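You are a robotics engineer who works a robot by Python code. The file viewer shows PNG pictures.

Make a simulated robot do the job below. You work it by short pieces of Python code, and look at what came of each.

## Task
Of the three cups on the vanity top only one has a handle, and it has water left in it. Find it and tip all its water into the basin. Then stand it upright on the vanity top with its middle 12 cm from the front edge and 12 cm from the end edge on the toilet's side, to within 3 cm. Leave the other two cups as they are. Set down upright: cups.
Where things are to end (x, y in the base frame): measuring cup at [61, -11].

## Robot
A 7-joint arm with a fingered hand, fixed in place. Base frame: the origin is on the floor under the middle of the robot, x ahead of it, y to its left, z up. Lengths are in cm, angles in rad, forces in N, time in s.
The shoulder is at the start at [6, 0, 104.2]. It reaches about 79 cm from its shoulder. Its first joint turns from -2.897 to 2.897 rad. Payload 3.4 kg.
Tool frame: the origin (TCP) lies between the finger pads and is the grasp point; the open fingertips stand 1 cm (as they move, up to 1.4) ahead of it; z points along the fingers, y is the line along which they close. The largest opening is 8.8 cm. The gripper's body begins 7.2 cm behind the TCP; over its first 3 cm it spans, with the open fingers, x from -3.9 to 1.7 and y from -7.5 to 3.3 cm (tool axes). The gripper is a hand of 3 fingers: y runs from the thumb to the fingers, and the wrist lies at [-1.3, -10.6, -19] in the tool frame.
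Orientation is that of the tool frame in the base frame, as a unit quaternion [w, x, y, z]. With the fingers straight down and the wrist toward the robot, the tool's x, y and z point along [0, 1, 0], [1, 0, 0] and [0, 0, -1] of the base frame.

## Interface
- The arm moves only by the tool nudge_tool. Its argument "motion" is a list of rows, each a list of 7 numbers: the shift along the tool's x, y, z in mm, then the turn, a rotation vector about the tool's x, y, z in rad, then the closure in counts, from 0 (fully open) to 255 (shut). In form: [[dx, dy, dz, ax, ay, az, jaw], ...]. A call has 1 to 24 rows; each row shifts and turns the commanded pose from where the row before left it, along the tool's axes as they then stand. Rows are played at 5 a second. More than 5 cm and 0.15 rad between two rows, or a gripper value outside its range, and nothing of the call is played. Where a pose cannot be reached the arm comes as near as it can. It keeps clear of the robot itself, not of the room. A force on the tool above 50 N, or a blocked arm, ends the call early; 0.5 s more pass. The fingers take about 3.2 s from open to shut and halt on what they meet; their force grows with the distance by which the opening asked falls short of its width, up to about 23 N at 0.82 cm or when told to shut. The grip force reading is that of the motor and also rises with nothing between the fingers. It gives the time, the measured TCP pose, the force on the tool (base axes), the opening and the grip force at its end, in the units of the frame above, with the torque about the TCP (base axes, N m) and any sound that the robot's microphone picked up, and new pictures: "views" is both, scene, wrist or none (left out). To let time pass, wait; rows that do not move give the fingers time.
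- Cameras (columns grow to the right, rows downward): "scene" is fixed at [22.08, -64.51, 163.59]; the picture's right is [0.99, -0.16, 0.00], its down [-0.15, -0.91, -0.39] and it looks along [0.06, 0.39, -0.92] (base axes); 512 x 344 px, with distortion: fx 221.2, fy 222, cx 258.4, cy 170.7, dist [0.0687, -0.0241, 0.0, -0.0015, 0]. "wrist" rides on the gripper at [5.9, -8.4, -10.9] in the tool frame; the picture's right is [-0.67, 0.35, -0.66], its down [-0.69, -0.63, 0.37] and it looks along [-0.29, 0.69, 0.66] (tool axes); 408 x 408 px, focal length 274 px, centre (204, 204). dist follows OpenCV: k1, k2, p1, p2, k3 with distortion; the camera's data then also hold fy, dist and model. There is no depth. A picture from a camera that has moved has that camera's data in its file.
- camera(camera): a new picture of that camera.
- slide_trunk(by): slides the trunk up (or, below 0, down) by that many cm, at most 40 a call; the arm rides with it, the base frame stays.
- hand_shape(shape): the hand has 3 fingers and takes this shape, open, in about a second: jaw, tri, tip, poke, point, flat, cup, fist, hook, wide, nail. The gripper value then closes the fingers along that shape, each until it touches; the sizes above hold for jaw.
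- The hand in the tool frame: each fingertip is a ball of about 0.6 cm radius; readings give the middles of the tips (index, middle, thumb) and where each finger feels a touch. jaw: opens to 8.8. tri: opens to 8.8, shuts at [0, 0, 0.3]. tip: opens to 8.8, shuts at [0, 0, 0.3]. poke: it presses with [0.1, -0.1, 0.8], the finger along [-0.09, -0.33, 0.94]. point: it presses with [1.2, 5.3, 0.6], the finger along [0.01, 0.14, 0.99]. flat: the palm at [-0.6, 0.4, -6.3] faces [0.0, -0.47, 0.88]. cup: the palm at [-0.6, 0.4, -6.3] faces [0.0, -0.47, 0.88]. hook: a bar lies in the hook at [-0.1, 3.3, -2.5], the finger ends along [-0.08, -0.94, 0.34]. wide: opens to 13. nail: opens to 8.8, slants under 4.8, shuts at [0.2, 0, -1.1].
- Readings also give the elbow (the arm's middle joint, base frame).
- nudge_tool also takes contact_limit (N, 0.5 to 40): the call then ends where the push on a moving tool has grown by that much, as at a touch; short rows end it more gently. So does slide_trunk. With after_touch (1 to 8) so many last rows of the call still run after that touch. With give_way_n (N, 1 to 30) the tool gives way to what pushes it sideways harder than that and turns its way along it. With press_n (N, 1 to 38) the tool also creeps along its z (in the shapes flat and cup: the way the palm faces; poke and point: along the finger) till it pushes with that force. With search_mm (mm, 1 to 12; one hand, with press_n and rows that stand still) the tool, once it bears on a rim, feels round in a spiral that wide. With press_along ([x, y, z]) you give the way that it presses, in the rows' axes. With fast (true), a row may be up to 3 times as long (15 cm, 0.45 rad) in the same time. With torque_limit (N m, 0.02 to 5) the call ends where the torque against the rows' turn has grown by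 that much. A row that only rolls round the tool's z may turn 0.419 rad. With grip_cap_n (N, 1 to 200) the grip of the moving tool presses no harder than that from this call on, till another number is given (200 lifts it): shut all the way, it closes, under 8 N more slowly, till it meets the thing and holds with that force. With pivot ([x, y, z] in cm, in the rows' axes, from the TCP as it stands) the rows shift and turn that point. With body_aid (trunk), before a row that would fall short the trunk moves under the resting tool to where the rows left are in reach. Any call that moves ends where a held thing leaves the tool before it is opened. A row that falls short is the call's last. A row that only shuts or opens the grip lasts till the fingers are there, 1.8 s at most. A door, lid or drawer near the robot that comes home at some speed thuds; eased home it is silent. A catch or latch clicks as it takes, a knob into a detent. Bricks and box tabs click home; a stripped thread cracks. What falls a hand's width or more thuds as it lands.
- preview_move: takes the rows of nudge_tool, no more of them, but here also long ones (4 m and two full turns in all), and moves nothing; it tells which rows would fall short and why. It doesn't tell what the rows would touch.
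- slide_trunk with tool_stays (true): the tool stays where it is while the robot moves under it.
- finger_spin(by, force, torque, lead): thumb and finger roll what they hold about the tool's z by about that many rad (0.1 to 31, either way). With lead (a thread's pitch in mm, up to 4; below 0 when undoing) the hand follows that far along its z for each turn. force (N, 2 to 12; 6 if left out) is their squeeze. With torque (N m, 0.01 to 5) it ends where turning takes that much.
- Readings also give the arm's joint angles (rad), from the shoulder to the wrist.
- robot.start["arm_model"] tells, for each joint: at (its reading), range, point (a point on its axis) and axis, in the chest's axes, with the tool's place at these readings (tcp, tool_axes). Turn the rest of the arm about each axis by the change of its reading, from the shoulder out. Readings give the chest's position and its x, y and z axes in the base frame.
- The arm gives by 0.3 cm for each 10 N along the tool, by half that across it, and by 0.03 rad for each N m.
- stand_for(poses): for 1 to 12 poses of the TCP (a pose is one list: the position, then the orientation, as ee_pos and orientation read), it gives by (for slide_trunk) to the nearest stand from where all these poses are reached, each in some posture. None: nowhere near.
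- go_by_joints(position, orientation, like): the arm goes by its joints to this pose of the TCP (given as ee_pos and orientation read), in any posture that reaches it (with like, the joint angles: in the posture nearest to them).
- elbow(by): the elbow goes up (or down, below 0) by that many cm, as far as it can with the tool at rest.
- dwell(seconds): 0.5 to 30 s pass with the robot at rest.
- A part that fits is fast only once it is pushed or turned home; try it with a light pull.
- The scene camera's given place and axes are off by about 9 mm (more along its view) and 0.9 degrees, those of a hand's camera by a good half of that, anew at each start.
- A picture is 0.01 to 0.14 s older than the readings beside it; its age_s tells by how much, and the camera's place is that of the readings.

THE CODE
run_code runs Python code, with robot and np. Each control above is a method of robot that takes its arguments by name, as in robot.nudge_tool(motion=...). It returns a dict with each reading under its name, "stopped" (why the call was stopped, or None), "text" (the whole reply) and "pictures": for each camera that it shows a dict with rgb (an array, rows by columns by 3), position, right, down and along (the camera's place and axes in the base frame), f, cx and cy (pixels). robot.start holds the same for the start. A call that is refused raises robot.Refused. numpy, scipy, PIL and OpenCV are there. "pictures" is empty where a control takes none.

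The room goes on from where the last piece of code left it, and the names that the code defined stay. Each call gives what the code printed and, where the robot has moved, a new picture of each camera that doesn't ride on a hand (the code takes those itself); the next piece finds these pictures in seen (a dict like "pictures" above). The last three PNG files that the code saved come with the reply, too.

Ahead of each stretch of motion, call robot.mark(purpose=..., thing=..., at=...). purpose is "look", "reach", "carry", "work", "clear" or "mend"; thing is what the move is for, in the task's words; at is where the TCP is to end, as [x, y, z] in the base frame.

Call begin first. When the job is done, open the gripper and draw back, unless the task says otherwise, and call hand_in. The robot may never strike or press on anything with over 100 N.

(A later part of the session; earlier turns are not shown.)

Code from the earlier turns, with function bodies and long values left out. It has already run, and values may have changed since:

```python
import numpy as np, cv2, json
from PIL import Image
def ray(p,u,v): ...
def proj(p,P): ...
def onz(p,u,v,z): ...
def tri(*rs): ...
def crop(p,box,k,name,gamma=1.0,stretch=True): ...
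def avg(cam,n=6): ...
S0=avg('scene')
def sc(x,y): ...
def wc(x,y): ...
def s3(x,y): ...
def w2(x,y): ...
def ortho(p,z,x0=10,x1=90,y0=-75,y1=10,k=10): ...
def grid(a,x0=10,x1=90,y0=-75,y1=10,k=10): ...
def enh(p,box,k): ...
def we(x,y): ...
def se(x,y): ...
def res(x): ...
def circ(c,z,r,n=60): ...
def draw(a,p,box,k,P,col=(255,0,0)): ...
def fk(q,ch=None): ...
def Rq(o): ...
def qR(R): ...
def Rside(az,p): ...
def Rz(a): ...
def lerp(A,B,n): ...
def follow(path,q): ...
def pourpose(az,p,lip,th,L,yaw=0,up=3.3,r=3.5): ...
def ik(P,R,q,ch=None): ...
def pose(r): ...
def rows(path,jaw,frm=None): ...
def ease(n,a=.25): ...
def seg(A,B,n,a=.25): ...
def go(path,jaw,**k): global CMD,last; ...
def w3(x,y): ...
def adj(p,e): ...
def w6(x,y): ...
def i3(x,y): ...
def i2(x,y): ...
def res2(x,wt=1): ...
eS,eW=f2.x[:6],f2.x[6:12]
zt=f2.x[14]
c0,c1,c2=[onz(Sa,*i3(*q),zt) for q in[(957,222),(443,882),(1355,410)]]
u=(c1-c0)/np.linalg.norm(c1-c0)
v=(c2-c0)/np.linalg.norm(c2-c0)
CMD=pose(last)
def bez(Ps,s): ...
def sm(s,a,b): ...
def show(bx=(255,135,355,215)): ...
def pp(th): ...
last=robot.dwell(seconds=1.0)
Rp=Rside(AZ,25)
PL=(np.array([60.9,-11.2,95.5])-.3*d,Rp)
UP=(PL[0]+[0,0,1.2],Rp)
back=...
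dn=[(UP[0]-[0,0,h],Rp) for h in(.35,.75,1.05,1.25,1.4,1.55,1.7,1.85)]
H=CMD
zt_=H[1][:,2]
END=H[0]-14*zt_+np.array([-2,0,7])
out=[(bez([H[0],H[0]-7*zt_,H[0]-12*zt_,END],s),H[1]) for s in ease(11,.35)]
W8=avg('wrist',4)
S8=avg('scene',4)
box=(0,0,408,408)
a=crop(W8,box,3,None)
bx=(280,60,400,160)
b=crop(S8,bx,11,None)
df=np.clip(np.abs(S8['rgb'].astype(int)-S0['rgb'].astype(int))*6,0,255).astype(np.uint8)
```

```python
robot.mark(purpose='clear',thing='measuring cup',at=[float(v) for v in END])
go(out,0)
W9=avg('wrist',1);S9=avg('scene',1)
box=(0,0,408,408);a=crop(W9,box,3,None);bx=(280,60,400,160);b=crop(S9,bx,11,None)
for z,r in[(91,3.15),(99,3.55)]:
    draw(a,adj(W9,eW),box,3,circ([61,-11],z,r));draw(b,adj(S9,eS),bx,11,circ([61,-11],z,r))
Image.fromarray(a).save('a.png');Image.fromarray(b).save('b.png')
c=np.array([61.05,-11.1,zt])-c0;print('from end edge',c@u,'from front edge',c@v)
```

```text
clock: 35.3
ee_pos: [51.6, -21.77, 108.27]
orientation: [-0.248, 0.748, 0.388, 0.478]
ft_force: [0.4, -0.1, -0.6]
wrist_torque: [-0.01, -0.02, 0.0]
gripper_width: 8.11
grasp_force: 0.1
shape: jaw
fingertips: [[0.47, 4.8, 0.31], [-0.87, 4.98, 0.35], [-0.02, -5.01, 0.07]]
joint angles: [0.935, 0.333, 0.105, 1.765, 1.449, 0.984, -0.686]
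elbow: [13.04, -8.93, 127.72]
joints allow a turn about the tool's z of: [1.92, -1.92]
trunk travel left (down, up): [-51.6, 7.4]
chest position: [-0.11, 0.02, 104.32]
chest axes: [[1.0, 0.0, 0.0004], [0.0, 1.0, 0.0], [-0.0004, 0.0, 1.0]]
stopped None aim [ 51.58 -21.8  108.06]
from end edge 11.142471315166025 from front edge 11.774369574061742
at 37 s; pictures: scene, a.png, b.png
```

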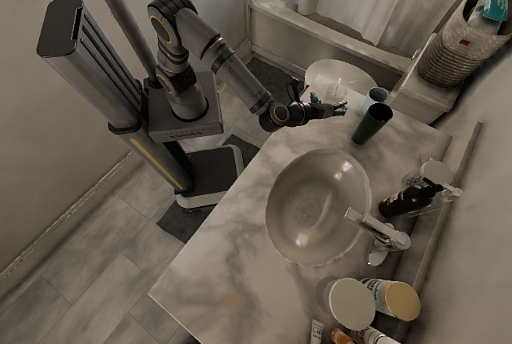

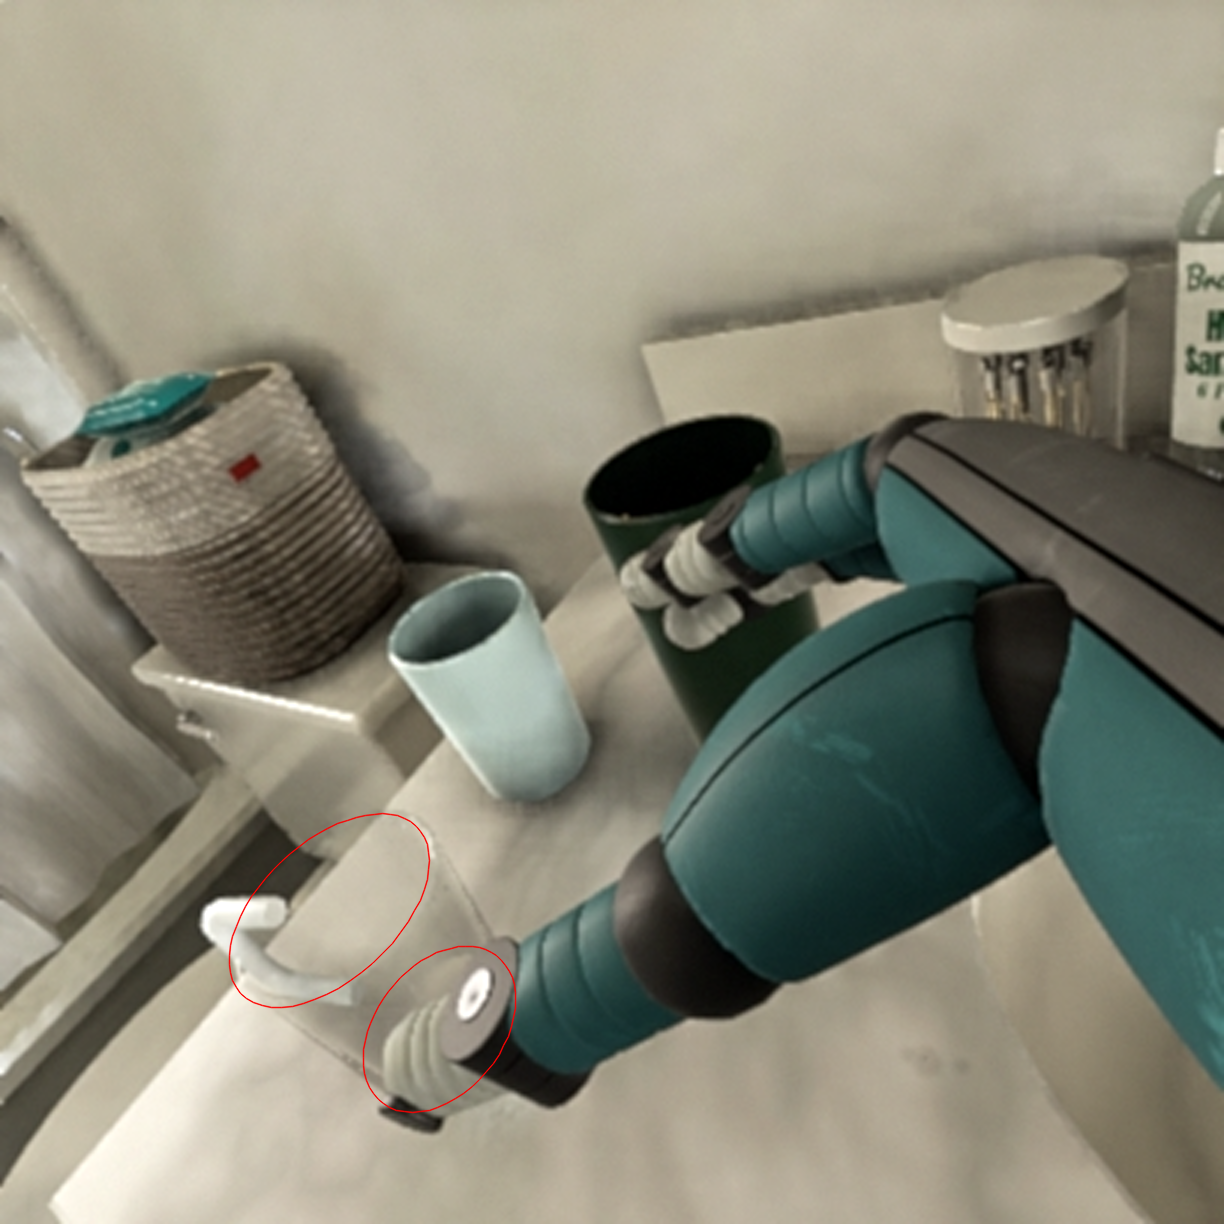

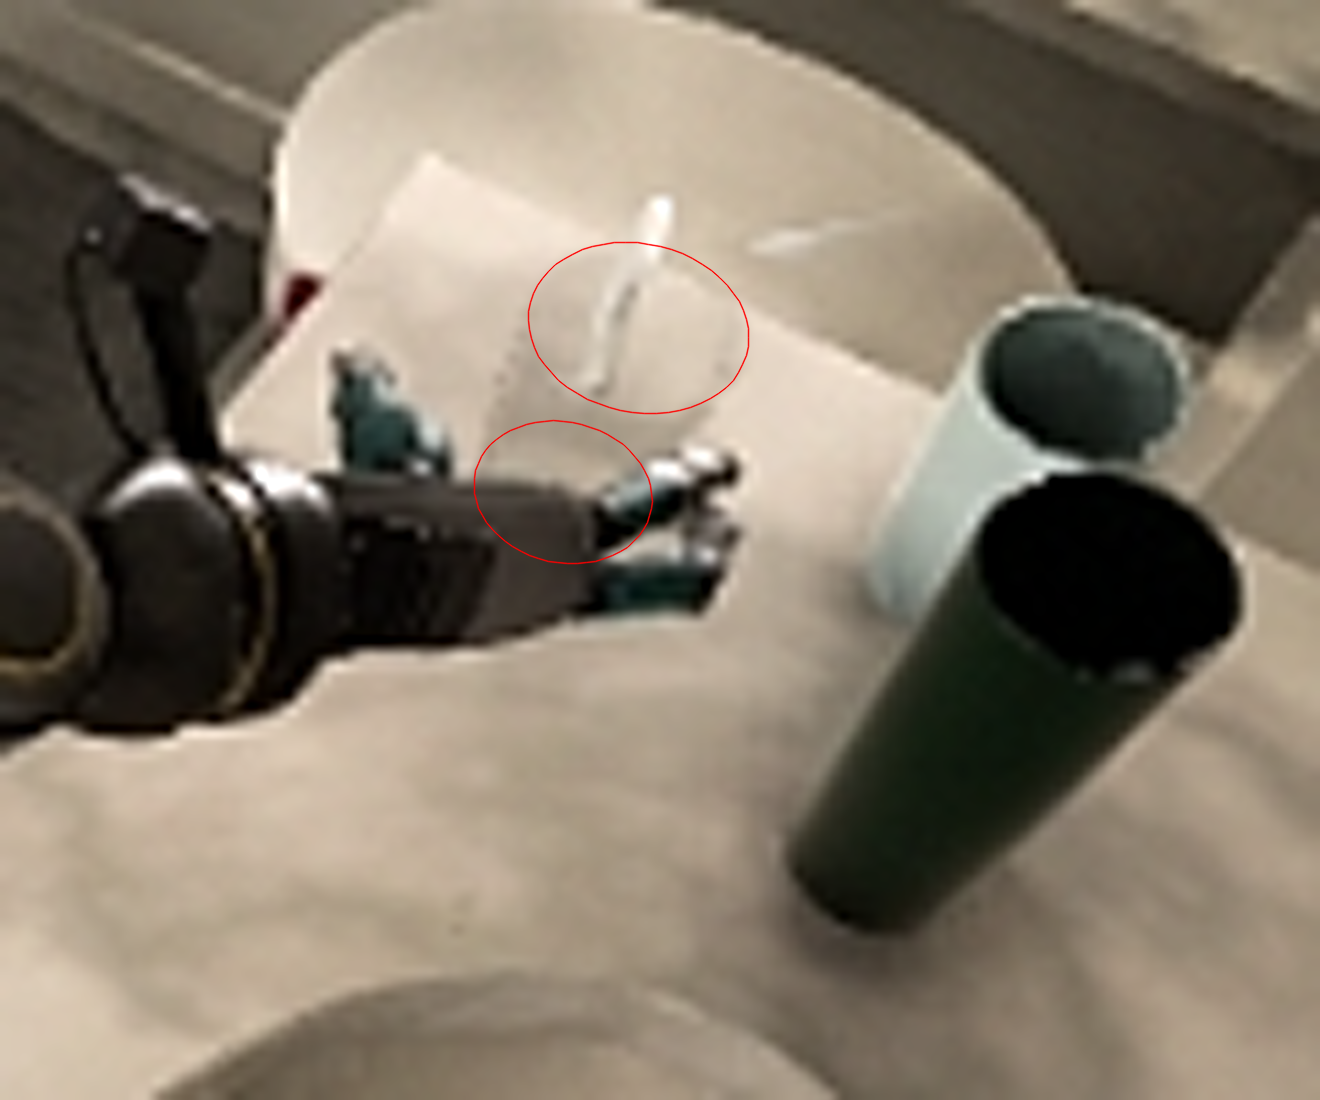

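Request:
hand_in()

```text
Handed in.
```

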